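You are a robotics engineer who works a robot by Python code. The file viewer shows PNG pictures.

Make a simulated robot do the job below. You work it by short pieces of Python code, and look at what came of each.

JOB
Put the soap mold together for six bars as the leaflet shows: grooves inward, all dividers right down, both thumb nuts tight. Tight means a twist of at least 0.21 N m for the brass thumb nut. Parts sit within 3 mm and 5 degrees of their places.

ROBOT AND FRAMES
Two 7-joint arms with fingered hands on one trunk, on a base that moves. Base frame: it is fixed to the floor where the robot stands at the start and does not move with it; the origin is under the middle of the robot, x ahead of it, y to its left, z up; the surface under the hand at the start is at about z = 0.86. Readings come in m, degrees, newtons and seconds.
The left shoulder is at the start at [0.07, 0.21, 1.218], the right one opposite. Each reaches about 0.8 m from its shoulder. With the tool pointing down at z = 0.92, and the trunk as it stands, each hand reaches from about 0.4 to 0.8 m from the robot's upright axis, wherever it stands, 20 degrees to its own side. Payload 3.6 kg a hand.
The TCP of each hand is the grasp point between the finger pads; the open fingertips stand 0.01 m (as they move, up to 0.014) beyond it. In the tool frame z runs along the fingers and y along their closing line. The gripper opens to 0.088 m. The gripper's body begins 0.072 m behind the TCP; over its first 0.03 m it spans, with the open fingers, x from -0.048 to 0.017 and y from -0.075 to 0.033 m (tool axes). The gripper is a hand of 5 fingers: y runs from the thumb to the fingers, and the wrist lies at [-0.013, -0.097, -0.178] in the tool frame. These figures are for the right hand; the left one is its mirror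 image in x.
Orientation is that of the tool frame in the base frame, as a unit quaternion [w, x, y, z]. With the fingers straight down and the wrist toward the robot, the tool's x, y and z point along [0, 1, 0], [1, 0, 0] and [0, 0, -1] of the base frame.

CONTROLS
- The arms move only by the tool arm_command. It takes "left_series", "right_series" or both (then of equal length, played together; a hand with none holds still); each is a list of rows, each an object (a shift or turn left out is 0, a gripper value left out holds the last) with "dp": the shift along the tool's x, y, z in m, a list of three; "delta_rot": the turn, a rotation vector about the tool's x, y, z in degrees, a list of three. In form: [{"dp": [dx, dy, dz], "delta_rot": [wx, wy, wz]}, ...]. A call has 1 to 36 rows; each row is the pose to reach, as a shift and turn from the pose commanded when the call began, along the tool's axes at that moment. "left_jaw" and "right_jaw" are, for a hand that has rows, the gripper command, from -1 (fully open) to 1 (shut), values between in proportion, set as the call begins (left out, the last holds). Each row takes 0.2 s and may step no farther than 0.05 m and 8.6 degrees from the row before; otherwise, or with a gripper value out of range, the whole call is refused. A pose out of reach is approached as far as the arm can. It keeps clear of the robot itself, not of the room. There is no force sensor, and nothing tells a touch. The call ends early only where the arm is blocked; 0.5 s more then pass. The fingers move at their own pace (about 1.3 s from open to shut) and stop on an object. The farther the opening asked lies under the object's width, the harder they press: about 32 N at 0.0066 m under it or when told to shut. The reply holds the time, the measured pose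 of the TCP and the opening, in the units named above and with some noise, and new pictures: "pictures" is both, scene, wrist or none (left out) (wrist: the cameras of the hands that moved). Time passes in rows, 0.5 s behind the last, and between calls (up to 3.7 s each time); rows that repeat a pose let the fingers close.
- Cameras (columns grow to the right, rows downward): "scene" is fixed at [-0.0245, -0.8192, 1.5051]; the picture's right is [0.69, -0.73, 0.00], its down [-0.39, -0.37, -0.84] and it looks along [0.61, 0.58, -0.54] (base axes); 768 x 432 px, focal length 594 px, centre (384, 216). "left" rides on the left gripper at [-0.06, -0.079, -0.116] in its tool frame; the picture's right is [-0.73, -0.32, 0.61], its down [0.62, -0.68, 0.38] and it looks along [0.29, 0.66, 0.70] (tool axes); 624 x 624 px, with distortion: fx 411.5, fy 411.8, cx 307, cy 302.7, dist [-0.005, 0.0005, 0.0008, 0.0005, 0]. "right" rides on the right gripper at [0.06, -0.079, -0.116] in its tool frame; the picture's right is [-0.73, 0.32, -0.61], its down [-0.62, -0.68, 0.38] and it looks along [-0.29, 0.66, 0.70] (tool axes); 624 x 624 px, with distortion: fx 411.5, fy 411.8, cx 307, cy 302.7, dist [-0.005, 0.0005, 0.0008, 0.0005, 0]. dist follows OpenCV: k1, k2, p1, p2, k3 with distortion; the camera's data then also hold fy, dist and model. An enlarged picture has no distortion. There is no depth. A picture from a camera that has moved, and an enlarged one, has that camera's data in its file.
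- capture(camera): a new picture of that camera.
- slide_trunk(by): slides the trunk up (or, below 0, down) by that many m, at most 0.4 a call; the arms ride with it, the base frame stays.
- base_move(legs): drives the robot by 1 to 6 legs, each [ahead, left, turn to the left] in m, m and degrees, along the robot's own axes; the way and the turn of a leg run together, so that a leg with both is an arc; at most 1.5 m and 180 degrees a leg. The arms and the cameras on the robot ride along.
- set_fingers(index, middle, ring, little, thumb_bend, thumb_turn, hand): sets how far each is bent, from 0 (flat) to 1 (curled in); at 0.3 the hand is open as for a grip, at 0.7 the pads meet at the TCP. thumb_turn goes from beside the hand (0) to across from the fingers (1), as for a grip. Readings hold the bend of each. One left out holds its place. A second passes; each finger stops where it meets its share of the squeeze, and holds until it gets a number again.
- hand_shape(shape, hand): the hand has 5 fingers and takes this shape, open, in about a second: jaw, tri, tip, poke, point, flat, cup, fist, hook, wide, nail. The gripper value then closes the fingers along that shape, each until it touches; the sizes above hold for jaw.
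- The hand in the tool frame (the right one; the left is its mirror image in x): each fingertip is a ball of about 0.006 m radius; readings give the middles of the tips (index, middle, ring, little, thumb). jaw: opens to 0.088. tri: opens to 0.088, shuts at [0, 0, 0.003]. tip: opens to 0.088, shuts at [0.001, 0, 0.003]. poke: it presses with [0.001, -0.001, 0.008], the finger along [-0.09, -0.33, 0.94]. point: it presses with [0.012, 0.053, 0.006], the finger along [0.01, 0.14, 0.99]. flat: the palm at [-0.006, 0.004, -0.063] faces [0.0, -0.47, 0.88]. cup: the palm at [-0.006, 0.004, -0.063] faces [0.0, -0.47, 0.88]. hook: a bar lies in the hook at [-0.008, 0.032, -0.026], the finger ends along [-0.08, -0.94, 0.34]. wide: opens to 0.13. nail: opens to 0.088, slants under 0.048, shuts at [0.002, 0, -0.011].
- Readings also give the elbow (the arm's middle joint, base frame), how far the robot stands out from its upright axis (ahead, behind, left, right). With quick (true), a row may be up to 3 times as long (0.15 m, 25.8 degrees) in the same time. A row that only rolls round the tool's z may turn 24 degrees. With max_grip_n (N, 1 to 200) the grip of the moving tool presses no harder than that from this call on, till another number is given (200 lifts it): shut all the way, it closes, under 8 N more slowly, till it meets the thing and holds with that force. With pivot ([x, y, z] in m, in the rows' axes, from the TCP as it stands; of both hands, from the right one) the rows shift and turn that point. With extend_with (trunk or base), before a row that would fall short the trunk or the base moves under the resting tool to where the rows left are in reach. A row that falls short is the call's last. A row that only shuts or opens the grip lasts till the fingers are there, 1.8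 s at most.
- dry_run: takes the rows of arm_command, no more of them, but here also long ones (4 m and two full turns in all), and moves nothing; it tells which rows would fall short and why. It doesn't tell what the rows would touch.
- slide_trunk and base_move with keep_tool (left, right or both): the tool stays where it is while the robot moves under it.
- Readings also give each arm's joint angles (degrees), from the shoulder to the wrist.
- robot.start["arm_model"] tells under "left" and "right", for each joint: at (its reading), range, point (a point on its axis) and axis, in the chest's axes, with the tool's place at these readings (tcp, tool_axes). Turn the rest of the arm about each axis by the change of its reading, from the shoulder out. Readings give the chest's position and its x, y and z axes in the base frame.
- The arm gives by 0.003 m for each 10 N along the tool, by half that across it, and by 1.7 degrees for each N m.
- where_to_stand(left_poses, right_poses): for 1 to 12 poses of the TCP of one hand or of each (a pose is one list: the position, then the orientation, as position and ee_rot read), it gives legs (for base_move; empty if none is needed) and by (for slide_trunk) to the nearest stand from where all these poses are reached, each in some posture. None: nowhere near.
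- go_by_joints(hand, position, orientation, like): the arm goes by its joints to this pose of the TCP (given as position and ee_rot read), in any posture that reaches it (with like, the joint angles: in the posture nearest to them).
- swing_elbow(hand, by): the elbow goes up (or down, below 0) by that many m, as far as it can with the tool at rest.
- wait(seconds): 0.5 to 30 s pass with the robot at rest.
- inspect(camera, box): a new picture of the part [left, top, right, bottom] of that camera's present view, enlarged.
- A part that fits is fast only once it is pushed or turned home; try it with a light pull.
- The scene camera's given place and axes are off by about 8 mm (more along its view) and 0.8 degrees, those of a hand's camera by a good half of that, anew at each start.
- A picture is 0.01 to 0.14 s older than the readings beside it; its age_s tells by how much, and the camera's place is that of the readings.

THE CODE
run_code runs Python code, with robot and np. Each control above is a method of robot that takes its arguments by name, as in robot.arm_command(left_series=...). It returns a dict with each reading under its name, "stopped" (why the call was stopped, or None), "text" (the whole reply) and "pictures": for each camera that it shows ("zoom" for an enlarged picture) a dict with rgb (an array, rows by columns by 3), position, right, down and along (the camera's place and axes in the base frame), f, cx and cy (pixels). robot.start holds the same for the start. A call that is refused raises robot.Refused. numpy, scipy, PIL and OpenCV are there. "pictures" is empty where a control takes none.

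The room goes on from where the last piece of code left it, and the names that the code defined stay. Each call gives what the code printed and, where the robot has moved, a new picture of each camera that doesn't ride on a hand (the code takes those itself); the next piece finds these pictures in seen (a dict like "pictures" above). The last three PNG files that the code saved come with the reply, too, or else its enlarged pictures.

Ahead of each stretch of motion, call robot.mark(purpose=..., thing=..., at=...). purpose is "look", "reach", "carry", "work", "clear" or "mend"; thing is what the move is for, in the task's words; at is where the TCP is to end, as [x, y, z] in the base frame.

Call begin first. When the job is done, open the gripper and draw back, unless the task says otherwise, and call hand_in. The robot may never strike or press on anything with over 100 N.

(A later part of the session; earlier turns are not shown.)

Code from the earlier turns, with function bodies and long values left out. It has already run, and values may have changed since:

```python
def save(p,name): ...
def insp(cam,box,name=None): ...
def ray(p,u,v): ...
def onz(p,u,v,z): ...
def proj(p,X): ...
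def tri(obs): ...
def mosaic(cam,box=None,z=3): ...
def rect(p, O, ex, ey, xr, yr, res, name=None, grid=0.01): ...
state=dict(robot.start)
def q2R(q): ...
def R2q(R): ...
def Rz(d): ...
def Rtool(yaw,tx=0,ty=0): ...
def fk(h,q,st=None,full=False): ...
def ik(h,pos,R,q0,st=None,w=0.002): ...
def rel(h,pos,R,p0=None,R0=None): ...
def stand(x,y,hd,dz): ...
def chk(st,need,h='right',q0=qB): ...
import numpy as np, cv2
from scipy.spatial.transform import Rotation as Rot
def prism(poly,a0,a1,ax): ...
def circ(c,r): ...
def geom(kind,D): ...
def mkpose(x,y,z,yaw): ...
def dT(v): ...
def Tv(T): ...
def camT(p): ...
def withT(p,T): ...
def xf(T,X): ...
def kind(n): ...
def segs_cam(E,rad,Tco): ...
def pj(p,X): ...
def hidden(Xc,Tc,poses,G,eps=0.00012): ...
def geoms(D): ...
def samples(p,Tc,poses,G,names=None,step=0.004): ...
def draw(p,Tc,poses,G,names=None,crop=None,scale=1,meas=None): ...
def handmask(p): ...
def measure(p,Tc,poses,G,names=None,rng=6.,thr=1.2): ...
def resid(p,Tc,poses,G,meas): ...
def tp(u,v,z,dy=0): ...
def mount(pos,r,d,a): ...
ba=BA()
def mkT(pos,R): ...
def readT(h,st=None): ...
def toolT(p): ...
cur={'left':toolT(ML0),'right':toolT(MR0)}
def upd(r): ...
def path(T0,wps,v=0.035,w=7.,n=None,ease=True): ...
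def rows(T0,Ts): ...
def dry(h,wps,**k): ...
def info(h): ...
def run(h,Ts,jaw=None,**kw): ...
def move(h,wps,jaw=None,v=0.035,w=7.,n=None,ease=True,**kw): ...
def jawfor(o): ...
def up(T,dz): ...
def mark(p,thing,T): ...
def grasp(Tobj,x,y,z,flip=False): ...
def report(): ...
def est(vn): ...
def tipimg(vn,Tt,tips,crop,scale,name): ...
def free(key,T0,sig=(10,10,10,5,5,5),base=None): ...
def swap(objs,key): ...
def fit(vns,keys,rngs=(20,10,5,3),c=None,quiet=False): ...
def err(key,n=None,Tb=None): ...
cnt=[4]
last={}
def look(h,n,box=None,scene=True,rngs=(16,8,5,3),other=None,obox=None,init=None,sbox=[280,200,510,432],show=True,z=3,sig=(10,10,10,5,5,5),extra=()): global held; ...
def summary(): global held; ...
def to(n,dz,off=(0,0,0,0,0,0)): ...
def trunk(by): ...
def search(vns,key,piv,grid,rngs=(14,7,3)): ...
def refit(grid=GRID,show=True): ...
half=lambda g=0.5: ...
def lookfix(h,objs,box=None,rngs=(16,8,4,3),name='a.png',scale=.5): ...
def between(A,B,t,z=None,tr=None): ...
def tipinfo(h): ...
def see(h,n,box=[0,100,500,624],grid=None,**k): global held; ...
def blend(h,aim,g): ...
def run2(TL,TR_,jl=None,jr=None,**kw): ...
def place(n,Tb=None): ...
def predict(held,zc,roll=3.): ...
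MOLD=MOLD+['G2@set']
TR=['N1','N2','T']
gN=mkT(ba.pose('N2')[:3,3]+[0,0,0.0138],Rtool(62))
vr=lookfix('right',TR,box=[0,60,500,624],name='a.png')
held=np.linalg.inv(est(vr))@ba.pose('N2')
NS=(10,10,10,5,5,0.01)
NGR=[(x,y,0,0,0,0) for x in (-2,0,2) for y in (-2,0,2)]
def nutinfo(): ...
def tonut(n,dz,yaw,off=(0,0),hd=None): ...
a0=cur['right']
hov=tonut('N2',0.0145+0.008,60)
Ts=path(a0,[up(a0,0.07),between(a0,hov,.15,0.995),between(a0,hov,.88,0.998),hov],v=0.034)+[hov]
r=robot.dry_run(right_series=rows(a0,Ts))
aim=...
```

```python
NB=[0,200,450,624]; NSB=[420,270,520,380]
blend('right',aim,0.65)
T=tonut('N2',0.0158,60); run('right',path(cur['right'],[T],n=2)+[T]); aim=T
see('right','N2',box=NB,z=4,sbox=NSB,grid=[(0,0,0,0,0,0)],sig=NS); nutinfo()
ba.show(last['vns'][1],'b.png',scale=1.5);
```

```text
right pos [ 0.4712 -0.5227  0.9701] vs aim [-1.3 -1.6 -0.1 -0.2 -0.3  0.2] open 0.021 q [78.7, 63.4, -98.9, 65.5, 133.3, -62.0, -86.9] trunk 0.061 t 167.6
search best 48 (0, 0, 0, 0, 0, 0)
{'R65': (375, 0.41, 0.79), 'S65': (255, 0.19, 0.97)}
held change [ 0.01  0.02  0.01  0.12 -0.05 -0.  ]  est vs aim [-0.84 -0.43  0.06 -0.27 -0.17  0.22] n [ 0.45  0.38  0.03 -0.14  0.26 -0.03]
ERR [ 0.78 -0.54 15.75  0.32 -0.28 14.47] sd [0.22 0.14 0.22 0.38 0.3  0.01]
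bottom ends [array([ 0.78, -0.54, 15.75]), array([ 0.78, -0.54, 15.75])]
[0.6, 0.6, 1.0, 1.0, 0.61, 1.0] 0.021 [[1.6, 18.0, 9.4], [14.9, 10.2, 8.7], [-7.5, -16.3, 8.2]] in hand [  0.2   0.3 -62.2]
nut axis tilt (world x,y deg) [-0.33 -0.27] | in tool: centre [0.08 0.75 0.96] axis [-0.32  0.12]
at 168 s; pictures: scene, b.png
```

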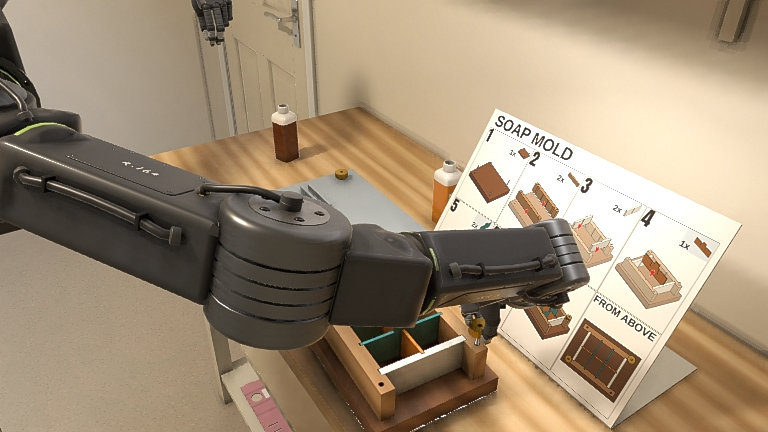

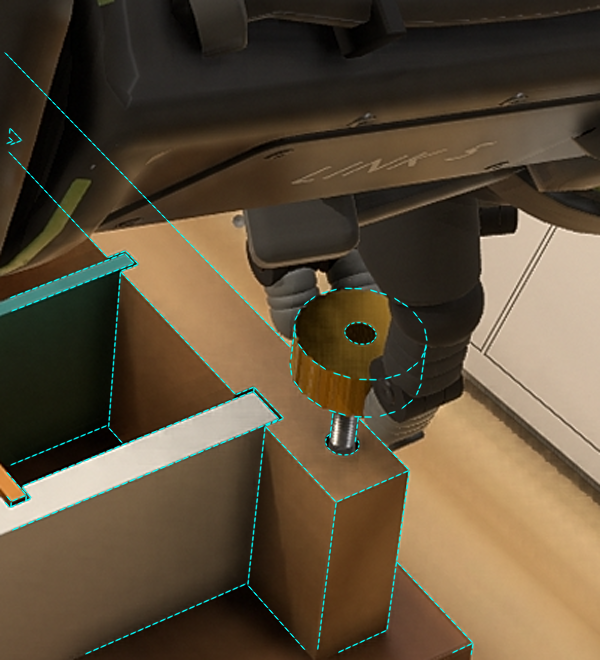

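```python
blend('right',aim,0.65)
run('right',[tonut('N2',z,60) for z in (0.0152,0.0138,0.0125,0.0115)]); aim=cur['right'].copy()
see('right','N2',box=NB,z=4,sbox=NSB,grid=[(0,0,z,0,0,0) for z in (0,1.5,3)],sig=NS); nutinfo()
ba.show(last['vns'][1],'b.png',scale=1.5);
```

```text
right pos [ 0.4719 -0.5214  0.9668] vs aim [-1.3 -0.2 -1.1  0.1 -0.   0.2] open 0.021 q [78.6, 63.2, -99.1, 65.4, 132.9, -61.8, -86.6] trunk 0.061 t 168.6
search best 48 (0, 0, 1.5, 0, 0, 0)
{'R66': (366, 0.48, 0.81), 'S66': (252, 0.2, 0.97)}
held change [ 0.24  0.1  -0.22  0.23 -0.22  0.  ]  est vs aim [-0.19  0.06 -1.23  0.09  0.06  0.21] n [-0.98  0.26 -0.34  0.02  0.15 -0.02]
ERR [ 0.37  0.15 12.5   0.2  -0.1  14.48] sd [0.28 0.17 0.29 0.41 0.33 0.01]
bottom ends [array([ 0.37,  0.15, 12.5 ]), array([ 0.37,  0.15, 12.5 ])]
[0.6, 0.6, 1.0, 1.0, 0.61, 1.0] 0.021 [[1.4, 17.9, 9.5], [14.7, 10.1, 8.9], [-7.7, -16.4, 8.5]] in hand [  0.3  -0.  -62.2]
nut axis tilt (world x,y deg) [-0.13 -0.18] | in tool: centre [-0.06  0.89  1.18] axis [-0.24 -0.19]
at 169 s; pictures: scene, b.png
```

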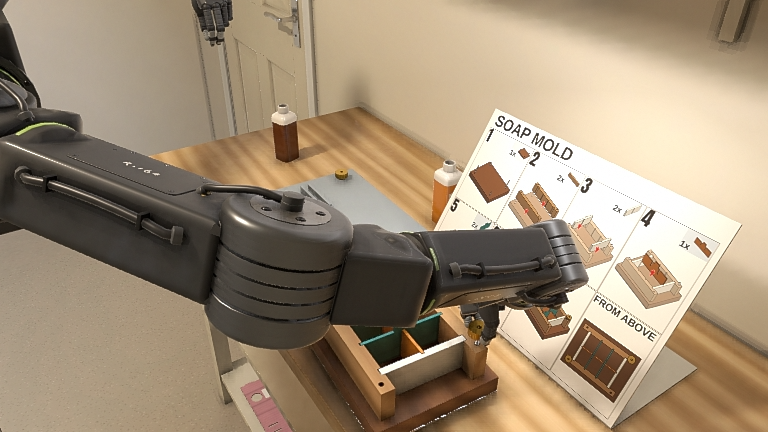

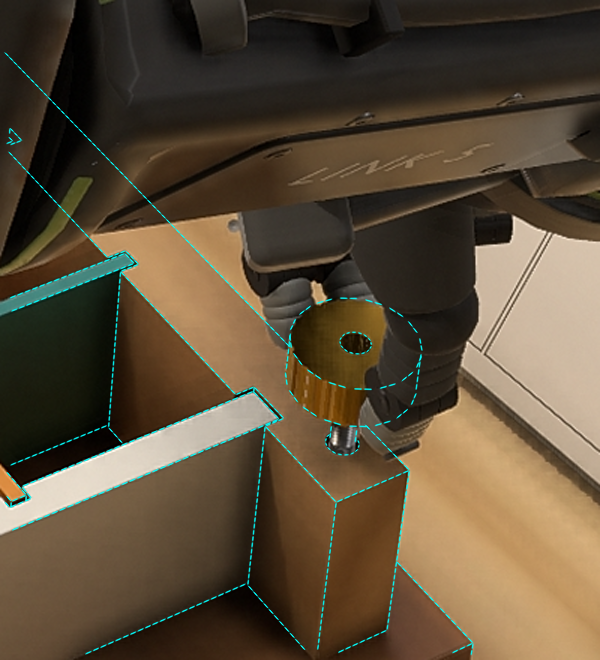

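```python
blend('right',aim,0.6)
run('right',[tonut('N2',z,60) for z in (0.011,0.0098,0.0088)]); aim=cur['right'].copy()
see('right','N2',box=NB,z=4,sbox=NSB,grid=[(0,0,z,0,0,0) for z in (0,1.5,3)],sig=NS); nutinfo()
ba.show(last['vns'][1],'b.png',scale=1.5);
```

```text
right pos [ 0.4718 -0.5208  0.9628] vs aim [-1.   0.4  0.5  0.3 -0.  -0.2] open 0.021 q [78.3, 62.6, -99.2, 65.0, 132.7, -61.9, -86.8] trunk 0.061 t 169.6
search best 48 [-0.0958  0.0228  0.0704 -0.0166  0.1845 -0.0117]
{'R67': (354, 0.38, 0.76), 'S67': (251, 0.23, 0.95)}
held change [ 0.06  0.08 -0.11  0.01 -0.01 -0.03]  est vs aim [-0.17  1.27 -0.44  0.2   0.18 -0.19] n [-0.72 -0.58 -0.78 -0.07  0.14 -0.  ]
ERR [ 0.44  1.27  9.12 -0.11  0.23 14.84] sd [0.21 0.14 0.21 0.39 0.29 0.01]
bottom ends [array([0.44, 1.27, 9.12]), array([0.44, 1.27, 9.12])]
[0.6, 0.6, 1.0, 1.0, 0.61, 1.0] 0.021 [[1.3, 17.9, 9.6], [14.6, 10.1, 9.0], [-7.7, -16.5, 8.7]] in hand [  0.3  -0.  -62.3]
nut axis tilt (world x,y deg) [0.25 0.07] | in tool: centre [-0.08  0.99  1.29] axis [-0.23 -0.2 ]
at 170 s; pictures: scene, b.png
```

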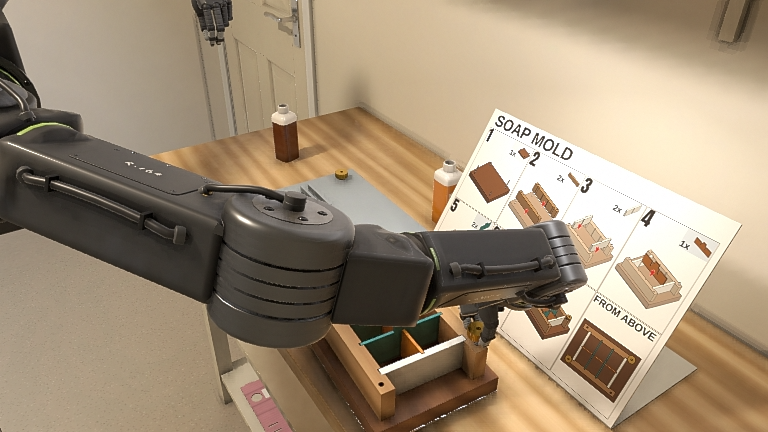

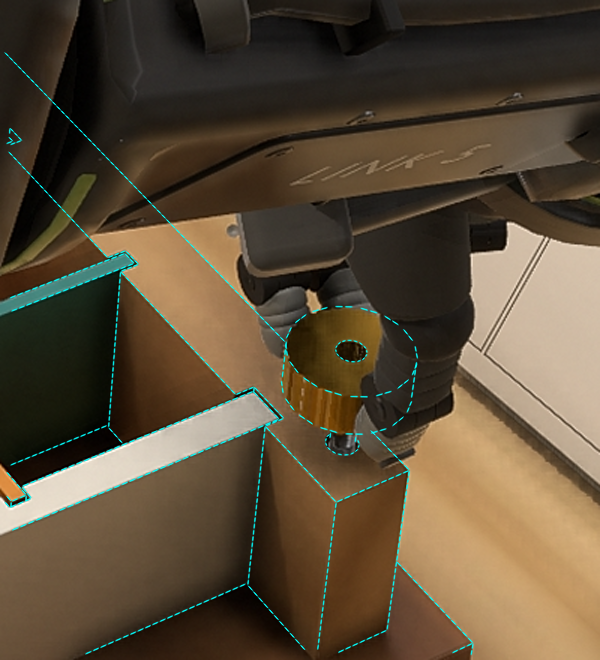

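```python
blend('right',aim,0.6)
run('right',[tonut('N2',z,60) for z in (0.008,0.0068,0.0058)]); aim=cur['right'].copy()
see('right','N2',box=NB,z=4,sbox=NSB,grid=[(0,0,z,0,0,0) for z in (0,1.5,3)],sig=NS); nutinfo()
ba.show(last['vns'][1],'b.png',scale=1.5);
```

```text
right pos [ 0.4731 -0.5206  0.9591] vs aim [-2.1  1.4  1.3  0.3 -0.  -0.3] open 0.021 q [77.6, 62.2, -99.0, 64.2, 133.0, -61.9, -87.4] trunk 0.061 t 170.5
search best 48 (0, 0, 0, 0, 0, 0)
{'R68': (320, 0.42, 0.74), 'S68': (243, 0.24, 0.94)}
held change [-0.99 -0.49  1.03 -0.39  0.73 -0.01]  est vs aim [-0.94  1.06  1.29  0.    0.18 -0.24] n [-0.28  0.32  1.29 -0.19  0.24 -0.08]
ERR [ 0.29  0.09  5.55 -0.42  0.85 14.88] sd [0.23 0.16 0.24 0.4  0.29 0.01]
bottom ends [array([0.29, 0.09, 5.55]), array([0.29, 0.09, 5.55])]
[0.6, 0.6, 1.0, 1.0, 0.61, 1.0] 0.021 [[2.2, 18.3, 8.7], [15.5, 10.5, 8.2], [-6.8, -16.1, 7.4]] in hand [  0.4   0.8 -62.3]
nut axis tilt (world x,y deg) [0.91 0.28] | in tool: centre [0.48 0.22 0.26] axis [-0.7   0.49]
at 170 s; pictures: scene, b.png
```

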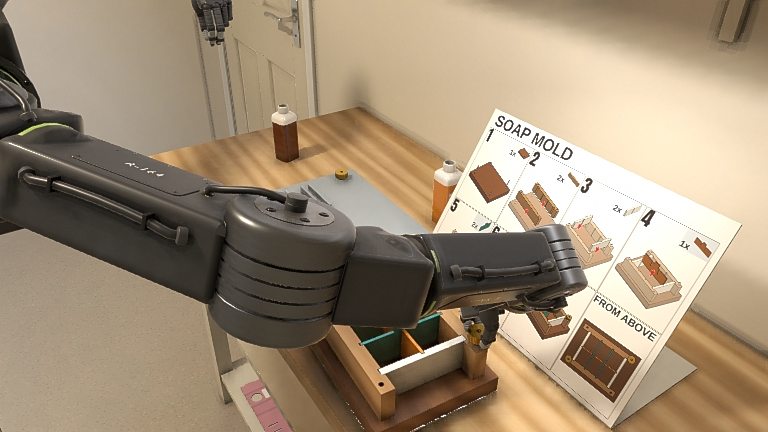

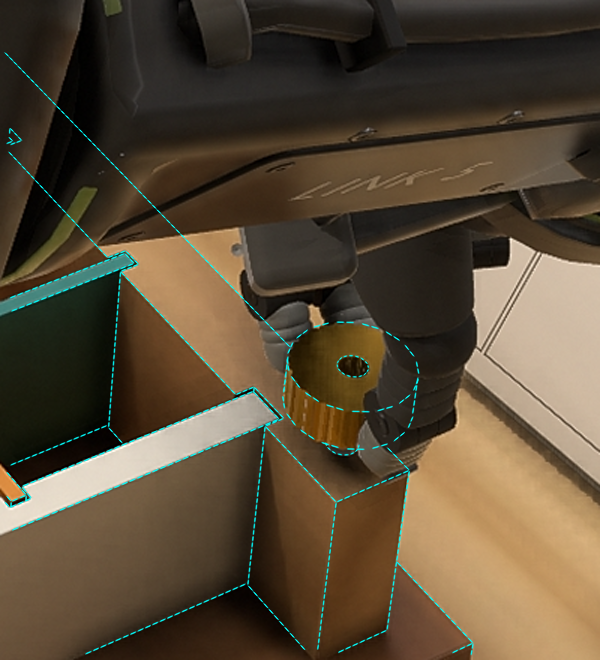

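```python
blend('right',aim,0.5)
CEN={'right':np.array([0.0001,0.0007])}
def atstud(h,n,yaw,ztcp):
    R=Rtool(yaw); p=place(n)[:3,3]+[0,0,ztcp]-R@np.r_[CEN[h],0]; return mkT(p,R)
zc=cur['right'][2,3]-place('N2')[2,3]; print('tcp above wall',zc)
ys=np.r_[np.linspace(58,-88,19),-90]
Ts=[atstud('right','N2',y,zc-0.0003-0.0005*(60-y)/150) for y in ys]
print(robot.dry_run(right_series=rows(cur['right'],Ts))['text'].split('\n')[0])
mark('work','thumb nut',Ts[-1])
run('right',Ts); aim=Ts[-1]
see('right','N2',box=NB,z=4,sbox=NSB,grid=[(0,0,z,0,0,0) for z in (0,1.5,3)],sig=NS); nutinfo()
ba.show(last['vn'],'a.png',scale=.5); ba.show(last['vns'][1],'b.png',scale=1.5);
```

```text
tcp above wall 0.01735254257736818
every row is in reach
right pos [ 0.4726 -0.5202  0.9587] vs aim [ 1.5  1.   0.2 -0.2  0.5  0. ] open 0.0194 q [93.6, 52.7, -122.0, 93.1, 57.5, -81.3, 129.0] trunk 0.064 t 174.8
search best 40 [ 1.1359  0.1074 -3.2483  0.6611 -0.2735 -0.0487]
{'R69': (224, 0.49, 0.71), 'S69': (261, 0.22, 0.93)}
held change [ 1.68  0.41 -3.5   1.24 -1.46 -0.06]  est vs aim [ 1.12 -0.07 -1.49 -0.79  0.34  0.06] n [ 1.38 -0.82 -1.86 -0.31 -0.17  0.07]
ERR [   0.64   -0.5     3.37    0.16   -2.68 -135.47] sd [0.12 0.12 0.09 0.43 0.32 0.01]
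bottom ends [array([ 0.64, -0.5 ,  3.37]), array([ 0.64, -0.5 ,  3.37])]
[0.6, 0.61, 1.0, 1.0, 0.63, 1.0] 0.0194 [[0.8, 18.1, 11.8], [13.1, 10.9, 11.0], [-8.2, -16.2, 11.5]] in hand [  0.7  -1.2 -62.3]
nut axis tilt (world x,y deg) [-0.32  2.08] | in tool: centre [-0.63  1.    3.79] axis [ 0.02 -1.29]
at 175 s; pictures: scene, a.png, b.png
```

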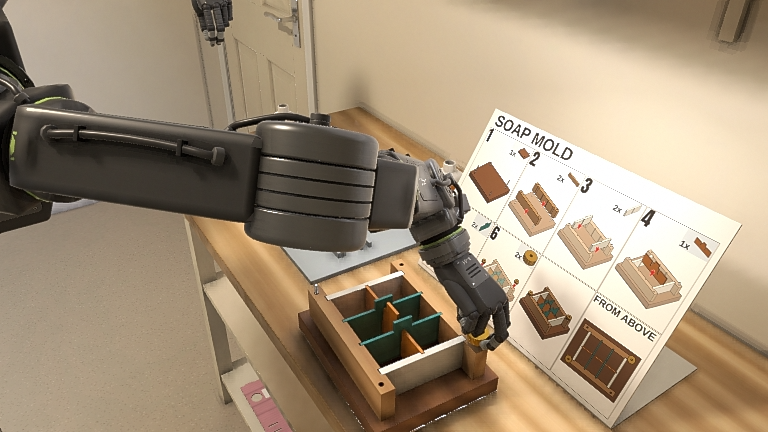

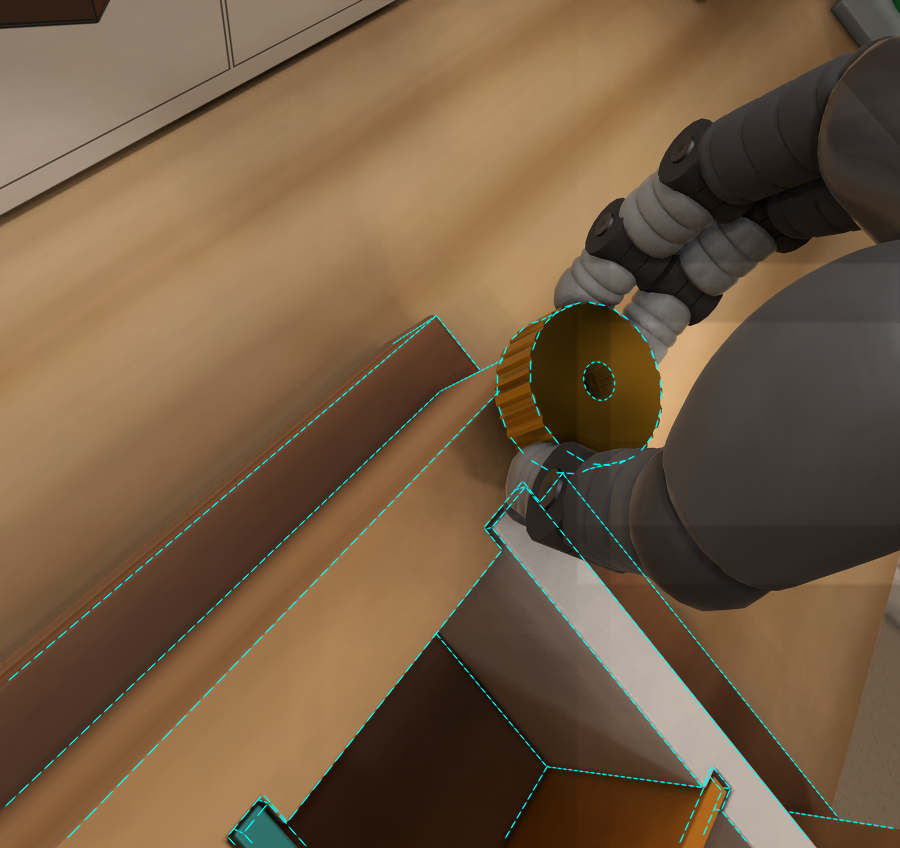

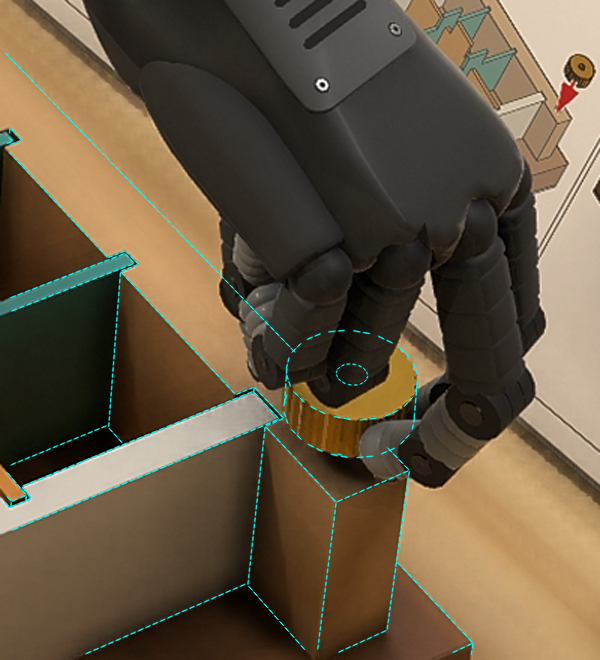

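```python
cur['right']=aim.copy()
def back(h,n,y0,y1,z0,z1,op=0.041,step=19):
    k=int(np.ceil(abs(y1-y0)/step)); 
    t=np.arange(1,k+1)/k; t=0.7*t+0.3*(0.5-0.5*np.cos(np.pi*t))
    Ts=[atstud(h,n,y0+(y1-y0)*s,z0+(z1-z0)*s) for s in t]
    run(h,[cur[h]],jaw=jawfor(op))
    run(h,Ts+[Ts[-1]]); return Ts[-1]
def nutlook(h,n,z,box=None,sbox=None,other=None,obox=None,scene=True):
    global held
    held=np.linalg.inv(cur[h])@up(place(n),z)
    see(h,n,box=box or NB,z=4,sbox=sbox or NSB,grid=[(0,0,dz,0,0,0) for dz in (-2,-1,0,1,2)],sig=(1,1,10,3,3,0.01),other=other,obox=obox,scene=scene); nutinfo()
z0=aim[2,3]-place('N2')[2,3]
aim=back('right','N2',-90,60,z0,0.0155)
nutlook('right','N2',0.0035)
ba.show(last['vn'],'a.png',scale=.5); ba.show(last['vns'][1],'b.png',scale=1.5); insp('left',[215,55,275,115],'c.png');
```

```text
right pos [ 0.473  -0.5205  0.9592] vs aim [ 1.9  1.3 -0.3 -0.2  0.5  0. ] open 0.0407 q [93.6, 52.7, -121.9, 92.9, 57.5, -81.4, 128.8] trunk 0.064 t 176.6
right pos [ 0.4712 -0.5207  0.9599] vs aim [-0.3  0.  -2.  -0.  -0.5  0. ] open 0.0407 q [76.6, 62.7, -97.2, 64.4, 132.6, -62.2, -87.3] trunk 0.06 t 179.1
search best 51 (0, 0, -2, 0, 0, 0)
{'R70': (343, 0.45, 0.8), 'S70': (223, 0.27, 0.85)}
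held change [-0.54  0.18  0.2   0.06  0.9  -0.  ]  est vs aim [ 0.03 -0.48 -1.01 -0.21 -0.17  0.01] n [ 0.85  0.76 -0.11 -0.06  0.18  0.03]
ERR [-0.63 -0.25  4.71  0.22  0.69 -0.01] sd [0.15 0.13 0.18 0.28 0.29 0.01]
bottom ends [array([-0.63, -0.25,  4.71]), array([-0.63, -0.25,  4.71])]
[0.52, 0.51, 0.95, 0.96, 0.52, 1.0] 0.0407 [[-1.0, 25.9, 8.5], [12.6, 22.2, 7.4], [-6.0, -28.1, 8.8]] in hand [  0.7   0.7 -76.9]
nut axis tilt (world x,y deg) [ 0.59 -0.41] | in tool: centre [0.49 0.78 0.9 ] axis [-0.89  0.15]
at 179 s; pictures: scene, a.png, b.png, c.png
```

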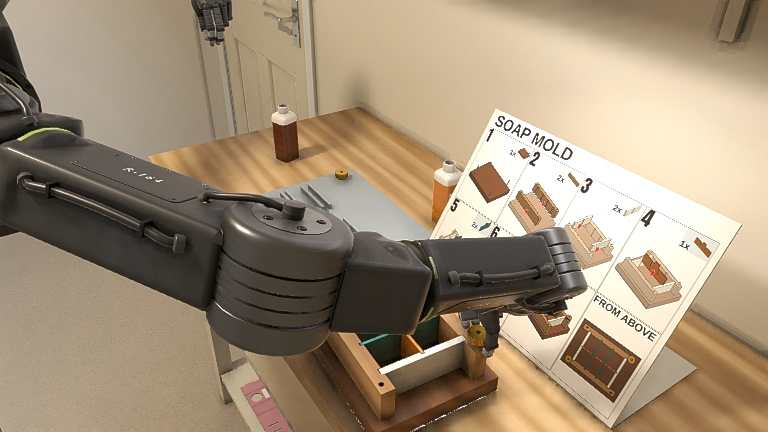

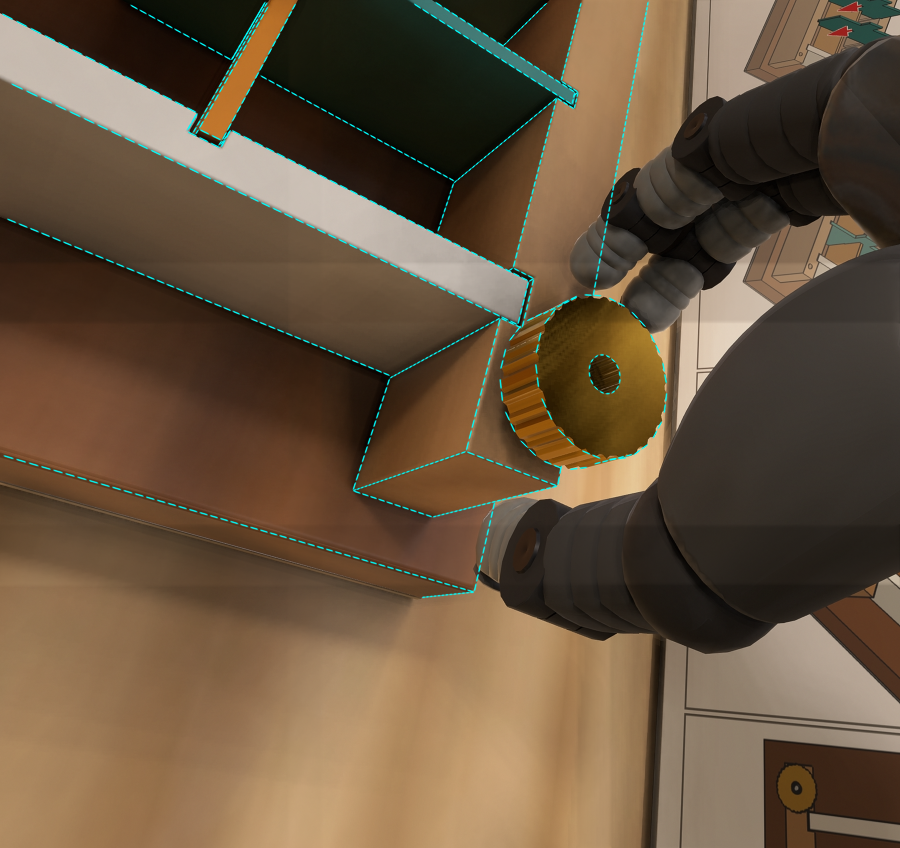

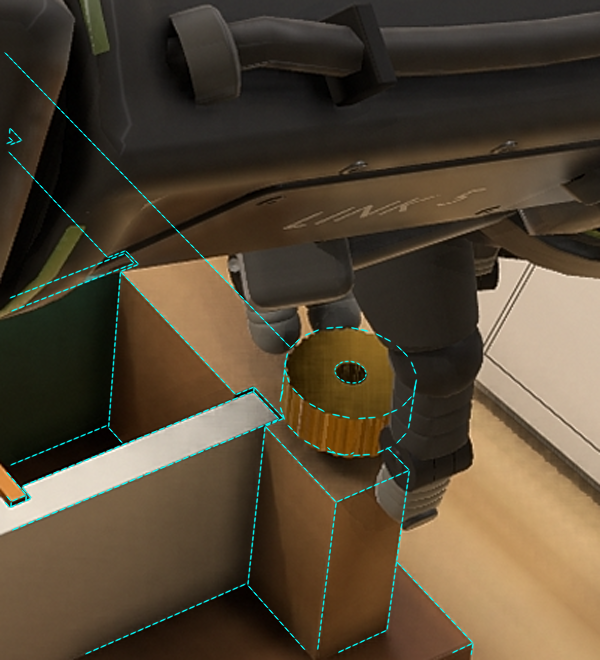

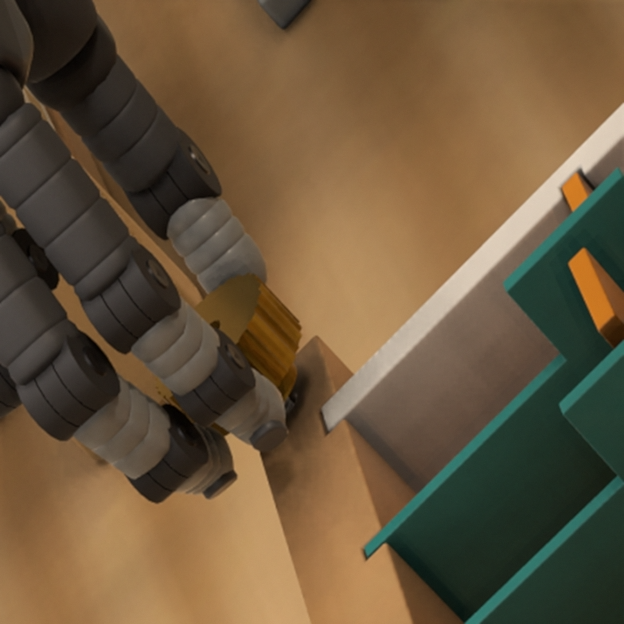

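```python
def nutz(vn,n,zs=(0,1.5,3,4.5,6)):
    V=ba.views[vn]; objs=V['objs']; key=n+'@z'+vn; V['objs']=swap(objs,key)
    free(key,place(n),(0.01,0.01,10,.01,.01,.01))
    import io,contextlib
    with contextlib.redirect_stdout(io.StringIO()): search([vn],key,place(n)[:3,3],[(0,0,z,0,0,0) for z in zs],rngs=(6,3,2))
    z=err(key)[2]; V['objs']=objs; return round(z,2)
for i in (68,69,70): print(i,nutz('S%d'%i,'N2'),nutz('R%d'%i,'N2'))
```

```text
68 5.91 6.25
69 3.74 3.12
70 3.83 4.08
at 179 s; pictures: none, as the robot has not moved
```

```python
def stroke(h,n,y0,y1,z0,z1,F,step=11.,zin=None):
    T0=atstud(h,n,y0,z0)
    if np.linalg.norm(T0[:3,3]-cur[h][:3,3])>0.0005: run(h,[T0,T0],jaw=1,max_grip_n=F); pre=[T0]*3
    else: run(h,[cur[h]],jaw=1,max_grip_n=F); pre=[]
    k=int(np.ceil(abs(y1-y0)/step)); t=np.arange(1,k+1)/k; t=0.7*t+0.3*(0.5-0.5*np.cos(np.pi*t))
    Ts=[atstud(h,n,y0+(y1-y0)*s,z0+(z1-z0)*s) for s in t]
    run(h,pre+Ts); return Ts[-1]
blend('right',aim,0.6)
mark('work','thumb nut',atstud('right','N2',-80,0.016))
aim=stroke('right','N2',60,-80,0.0038+0.0135,0.0038+0.0125,10)
print(state['right_fingertips'])
def scenez(n,sbox=None,name='b.png'):
    cnt[0]+=1; vn='S%d'%cnt[0]; ba.add(vn,mosaic('scene',sbox or NSB,6),MOLD); z=nutz(vn,n); print(vn,'nut z',z)
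    ba.views[vn]['objs']=MOLD+[n+'@z'+vn]
    if name: ba.show(vn,name)
    return z
scenez('N2')
```

```text
right pos [ 0.4713 -0.5205  0.9586] vs aim [-0.3  0.3  1.1  0.1 -0.3  0.1] open 0.0249 q [76.8, 62.7, -97.3, 64.6, 132.4, -62.1, -87.0] trunk 0.059 t 180.1
right pos [ 0.4718 -0.5194  0.9582] vs aim [ 0.8  0.3  0.5 -0.5 -0.   0.1] open 0.0216 q [87.3, 57.7, -112.7, 96.7, 49.4, -80.8, 119.2] trunk 0.062 t 183.9
[[0.0069, 0.0172, 0.0027], [-0.0084, 0.0164, 0.0035], [-0.0206, -0.0042, -0.0537], [-0.0316, -0.0053, -0.0591], [0.0004, -0.0176, 0.0016]]
S71 nut z 3.38
at 184 s; pictures: scene, b.png
```

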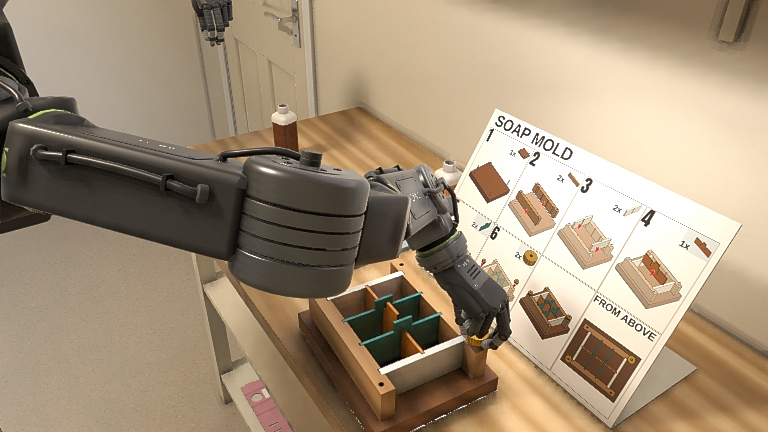

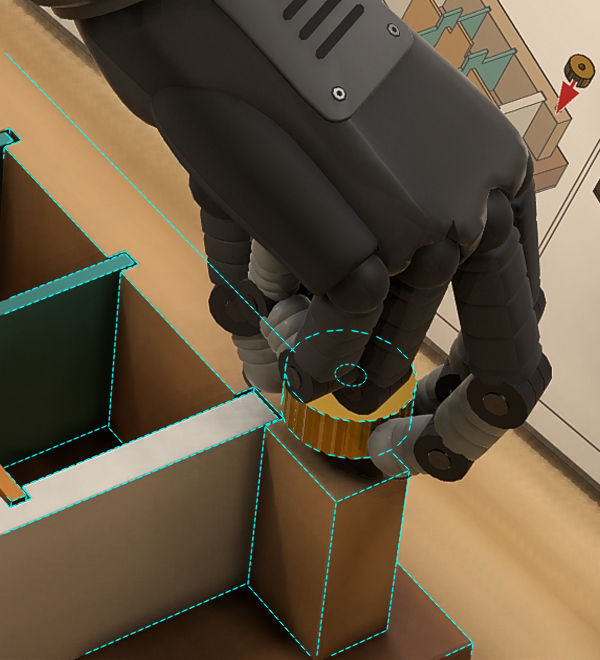

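```python
def ramp(h,n,y0,y1,z0,z1,step):
    k=int(np.ceil(abs(y1-y0)/step)); t=np.arange(1,k+1)/k; t=0.7*t+0.3*(0.5-0.5*np.cos(np.pi*t))
    return [atstud(h,n,y0+(y1-y0)*s,z0+(z1-z0)*s) for s in t]
def yawof(T): return np.degrees(np.arctan2(T[1,1],T[0,1]))
def cycle(h,n,y0,y1,zn,F=10,step=13.,yfrom=None):
    yc=yawof(cur[h]) if yfrom is None else yfrom; zc=cur[h][2,3]-place(n)[2,3]; z0=zn*1e-3+0.0135; z1=z0-abs(y1-y0)/360*1e-3
    run(h,[cur[h]]*2+ramp(h,n,yc,y0,zc,z0,19.5),jaw=jawfor(0.041))
    run(h,[cur[h]]*3+ramp(h,n,y0,y1,z0,z1,step),jaw=1,max_grip_n=F)
Ts=ramp('right','N2',-80,72,.0165,.0165,19.5)+ramp('right','N2',72,-76,.0165,.0165,13)
print(robot.dry_run(right_series=rows(cur['right'],Ts))['text'].split('\n')[0])
zn=3.38
for i in range(2):
    cycle('right','N2',72,-76,zn); print(state['right_fingertips'][0],state['right_fingertips'][1],state['right_fingertips'][4])
    zn=scenez('N2')
```

```text
every row is in reach
right pos [ 0.4713 -0.5205  0.9575] vs aim [-0.2  0.2  1.7  0.2 -0.   0.1] open 0.0411 q [74.6, 57.4, -94.2, 55.5, 131.8, -72.5, -98.7] trunk 0.065 t 187.9
right pos [ 0.4725 -0.5186  0.958 ] vs aim [ 1.7 -0.3  0.8 -0.6  0.2  0.1] open 0.0214 q [87.3, 58.9, -112.7, 98.0, 47.8, -79.0, 116.3] trunk 0.061 t 192.7
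[0.0077, 0.0158, 0.0029] [-0.0066, 0.0158, 0.0034] [0.0002, -0.0176, 0.0019]
S72 nut z 3.09
right pos [ 0.4707 -0.5207  0.9579] vs aim [ 0.3 -0.2  1.1 -0.  -0.1 -0.1] open 0.0412 q [76.8, 57.8, -97.3, 56.4, 133.5, -72.0, -98.9] trunk 0.06 t 196.6
right pos [ 0.4717 -0.5195  0.9583] vs aim [ 0.7  0.4  0.2 -0.3  0.2 -0. ] open 0.0193 q [88.4, 59.0, -113.5, 98.1, 48.4, -78.5, 116.1] trunk 0.058 t 201.2
[0.0073, 0.0161, 0.0038] [-0.0071, 0.0161, 0.0032] [0.0013, -0.0187, 0.0022]
S73 nut z 2.63
at 201 s; pictures: scene, b.png
```

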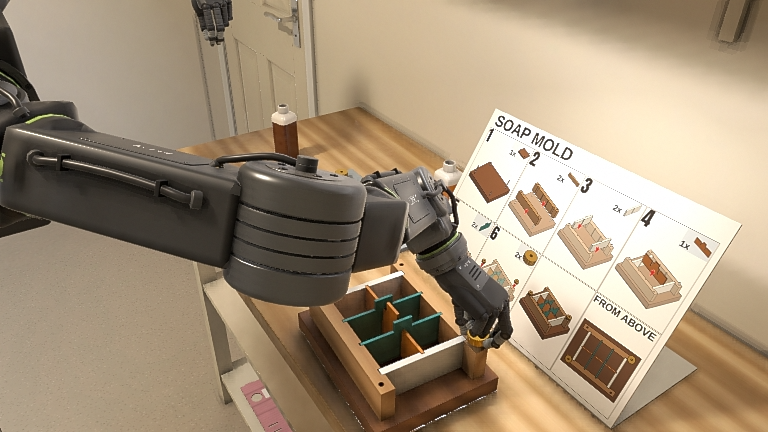

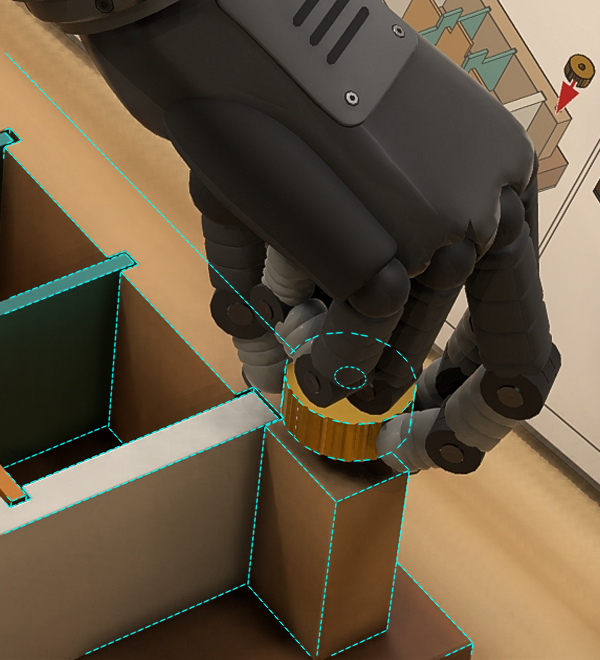

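```python
def tw(h):
    t=np.array(state[h+'_fingertips']); d=(t[0]+t[1])/2-t[4]; return round(float(np.degrees(np.arctan2(d[0],d[1]))),1)
for i in range(6):
    zp=zn; cycle('right','N2',72,-76,zn); zn=scenez('N2'); print('finger twist',tw('right'))
    if zn<0.55 or zp-zn<0.15 or abs(tw('right'))>7: break
```

```text
right pos [ 0.4714 -0.5202  0.9596] vs aim [-0.2  0.5 -1.1  0.2 -0.3  0.3] open 0.0419 q [78.0, 57.8, -99.6, 56.6, 134.8, -71.1, -99.1] trunk 0.061 t 205.0
right pos [ 0.4707 -0.5185  0.9587] vs aim [-0.  -0.8 -0.6 -0.3 -0.   0.1] open 0.0219 q [88.2, 58.7, -113.7, 97.7, 48.4, -78.5, 116.3] trunk 0.06 t 209.7
S74 nut z 2.22
finger twist 2.9
right pos [ 0.4717 -0.5212  0.9564] vs aim [-0.8 -0.4  1.7  0.2 -0.4  0.3] open 0.0408 q [77.5, 58.0, -98.4, 56.7, 134.1, -71.5, -98.9] trunk 0.058 t 213.4
right pos [ 0.4715 -0.5187  0.957 ] vs aim [ 0.7 -0.4  0.7 -0.3  0.2  0.1] open 0.0211 q [86.8, 59.1, -112.0, 97.7, 47.8, -78.7, 115.8] trunk 0.06 t 218.1
S75 nut z 1.74
finger twist 1.6
right pos [ 0.471  -0.5196  0.9576] vs aim [ 0.4  0.9  0.  -0.1 -0.3  0.2] open 0.0405 q [77.8, 58.0, -98.9, 56.8, 134.5, -71.3, -98.9] trunk 0.058 t 222.0
right pos [ 0.4726 -0.5202  0.957 ] vs aim [ 1.4  1.3  0.2 -0.3 -0.   0.2] open 0.0196 q [87.8, 59.1, -113.0, 98.2, 48.0, -78.8, 116.1] trunk 0.059 t 226.1
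S76 nut z 1.28
finger twist -0.7
right pos [ 0.4696 -0.5201  0.9568] vs aim [ 1.6  0.   0.3  0.3 -0.4  0.2] open 0.0405 q [76.3, 58.0, -97.1, 56.8, 133.3, -71.3, -99.0] trunk 0.062 t 229.9
right pos [ 0.4729 -0.5196  0.955 ] vs aim [ 1.8  0.8  1.7 -0.3 -0.2  0.4] open 0.0198 q [87.7, 58.4, -114.0, 97.3, 48.2, -78.1, 116.9] trunk 0.064 t 234.3
S77 nut z 1.0
finger twist -0.1
right pos [ 0.4715 -0.5198  0.9572] vs aim [-0.2  0.9 -0.3 -0.2 -0.3 -0.1] open 0.0411 q [76.4, 57.6, -97.5, 55.9, 134.0, -71.7, -99.5] trunk 0.062 t 238.1
right pos [ 0.4722 -0.5185  0.9563] vs aim [ 1.4 -0.4  0.2 -0.2 -0.3  0.2] open 0.0219 q [86.6, 58.9, -111.8, 97.6, 47.9, -79.1, 115.7] trunk 0.06 t 242.9
S78 nut z 0.53
finger twist 0.7
at 243 s; pictures: scene, b.png
```

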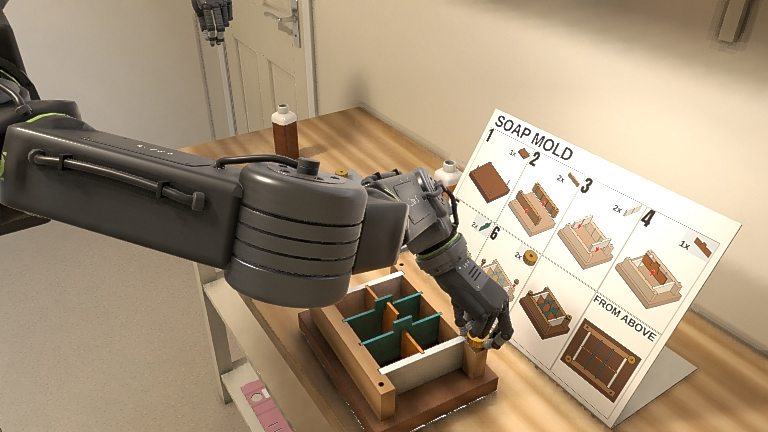

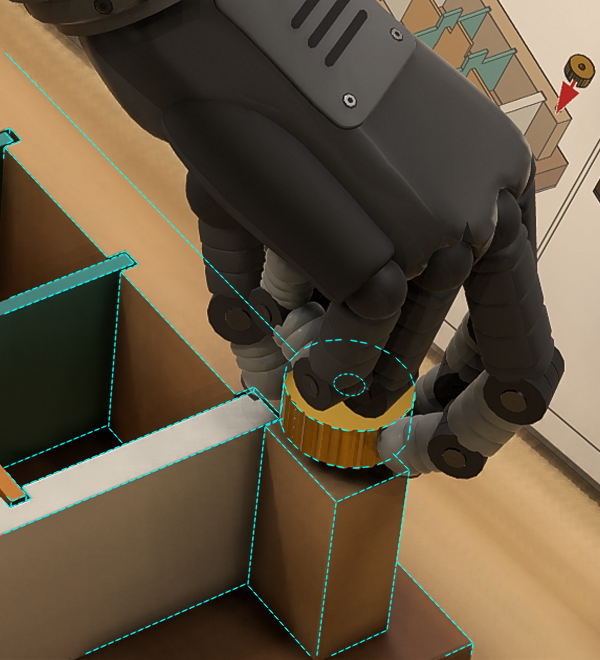

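```python
import inspect as _i
r=robot.capture(camera='scene'); save(r['pictures']['scene']['rgb'],'a.png') if False else None
from PIL import Image
Image.fromarray(r['pictures']['scene']['rgb']).resize((1536,864)).save('a.png')
r=robot.capture(camera='right'); Image.fromarray(r['pictures']['right']['rgb']).save('b.png')
r=robot.inspect(camera='scene',box=[420,280,520,360]); Image.fromarray(r['pictures']['zoom']['rgb']).save('c.png')
```

```text
at 243 s; pictures: a.png, b.png, c.png
```

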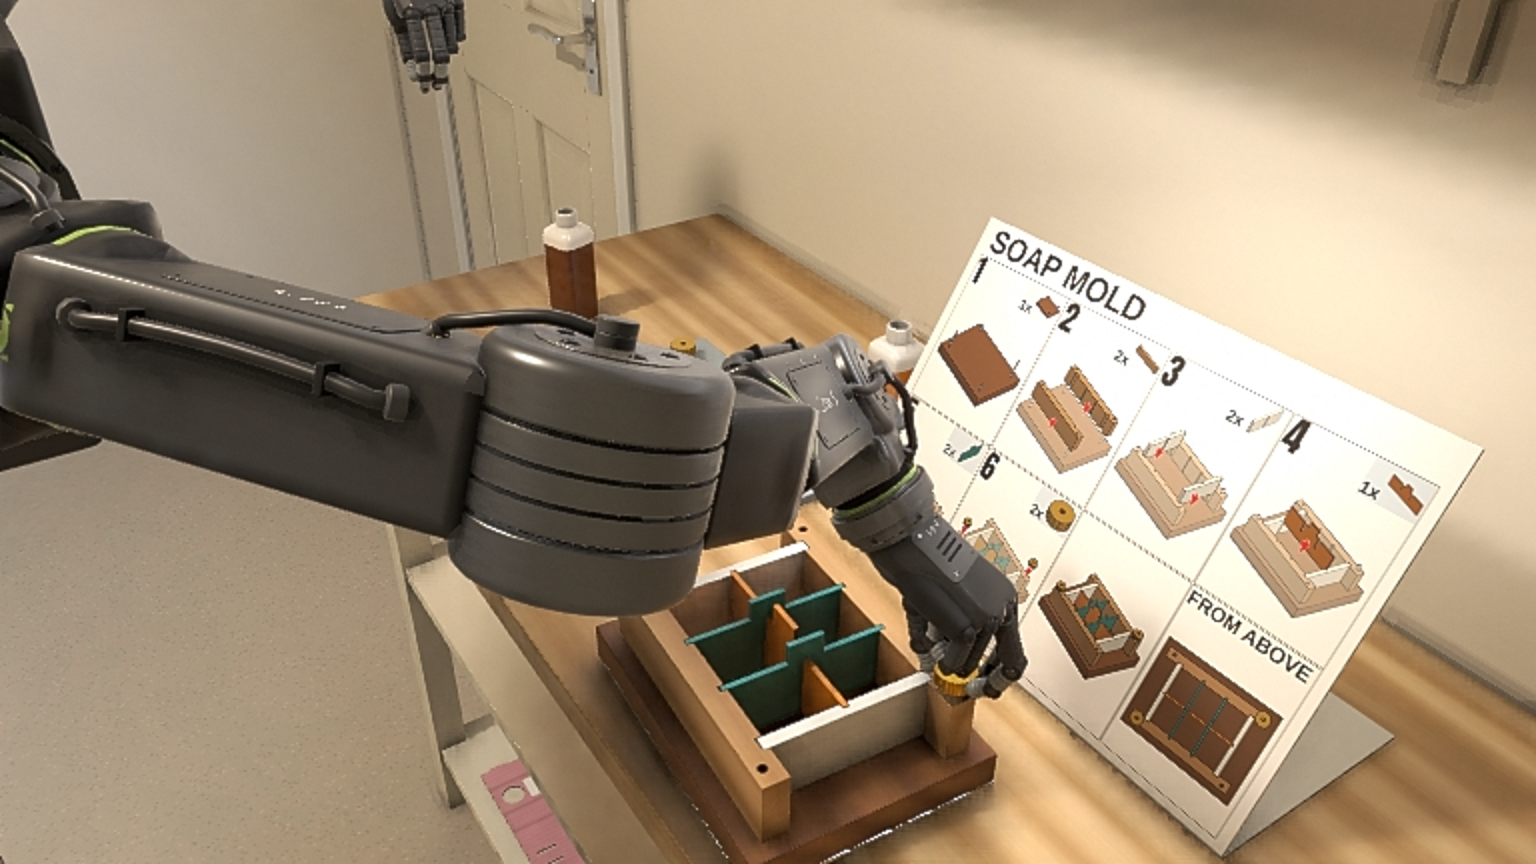

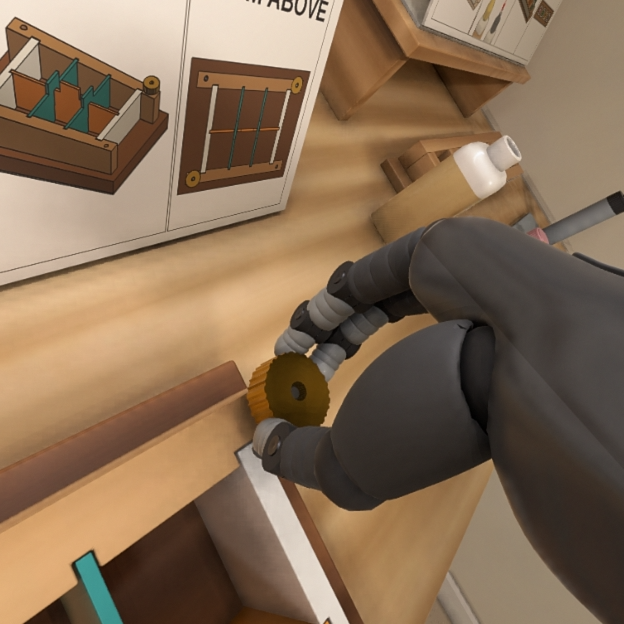

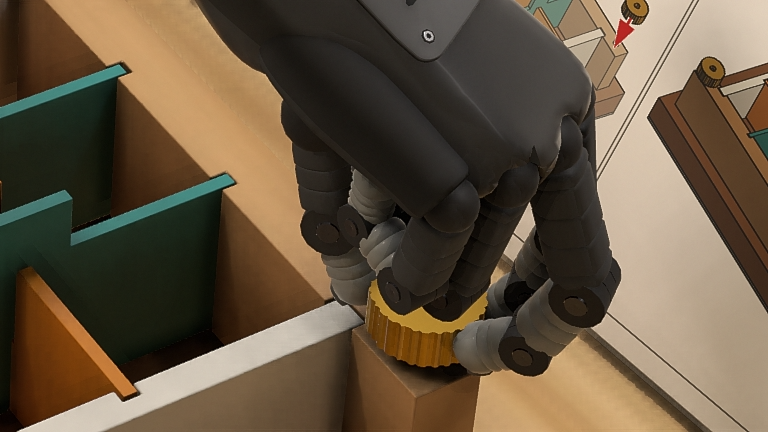

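```python
mark('work','far-right thumb nut',atstud('right','N2',-76,0.0136))
cycle('right','N2',72,-76,zn)
print(tw('right'),state['right_fingertips'],state['right_bend'])
zn=scenez('N2')
insp('right',[220,310,380,470],'c.png');
```

```text
right pos [ 0.4712 -0.5204  0.9561] vs aim [-0.1  0.2  0.3  0.1 -0.2  0.3] open 0.0401 q [77.8, 57.6, -99.6, 56.1, 135.2, -71.3, -99.5] trunk 0.059 t 246.7
right pos [ 0.4712 -0.518   0.9565] vs aim [ 0.6 -1.2 -0.5  0.  -0.1  0.1] open 0.0207 q [86.6, 58.8, -112.6, 97.4, 47.7, -78.1, 116.3] trunk 0.064 t 251.3
-3.5 [[0.0068, 0.0162, 0.0028], [-0.0085, 0.0161, 0.0027], [-0.0205, -0.0037, -0.055], [-0.0314, -0.0052, -0.0593], [0.0012, -0.0171, 0.0023]] [0.6, 0.62, 1.0, 1.0, 0.61, 1.0]
S79 nut z 0.24
at 251 s; pictures: scene, b.png, c.png
```

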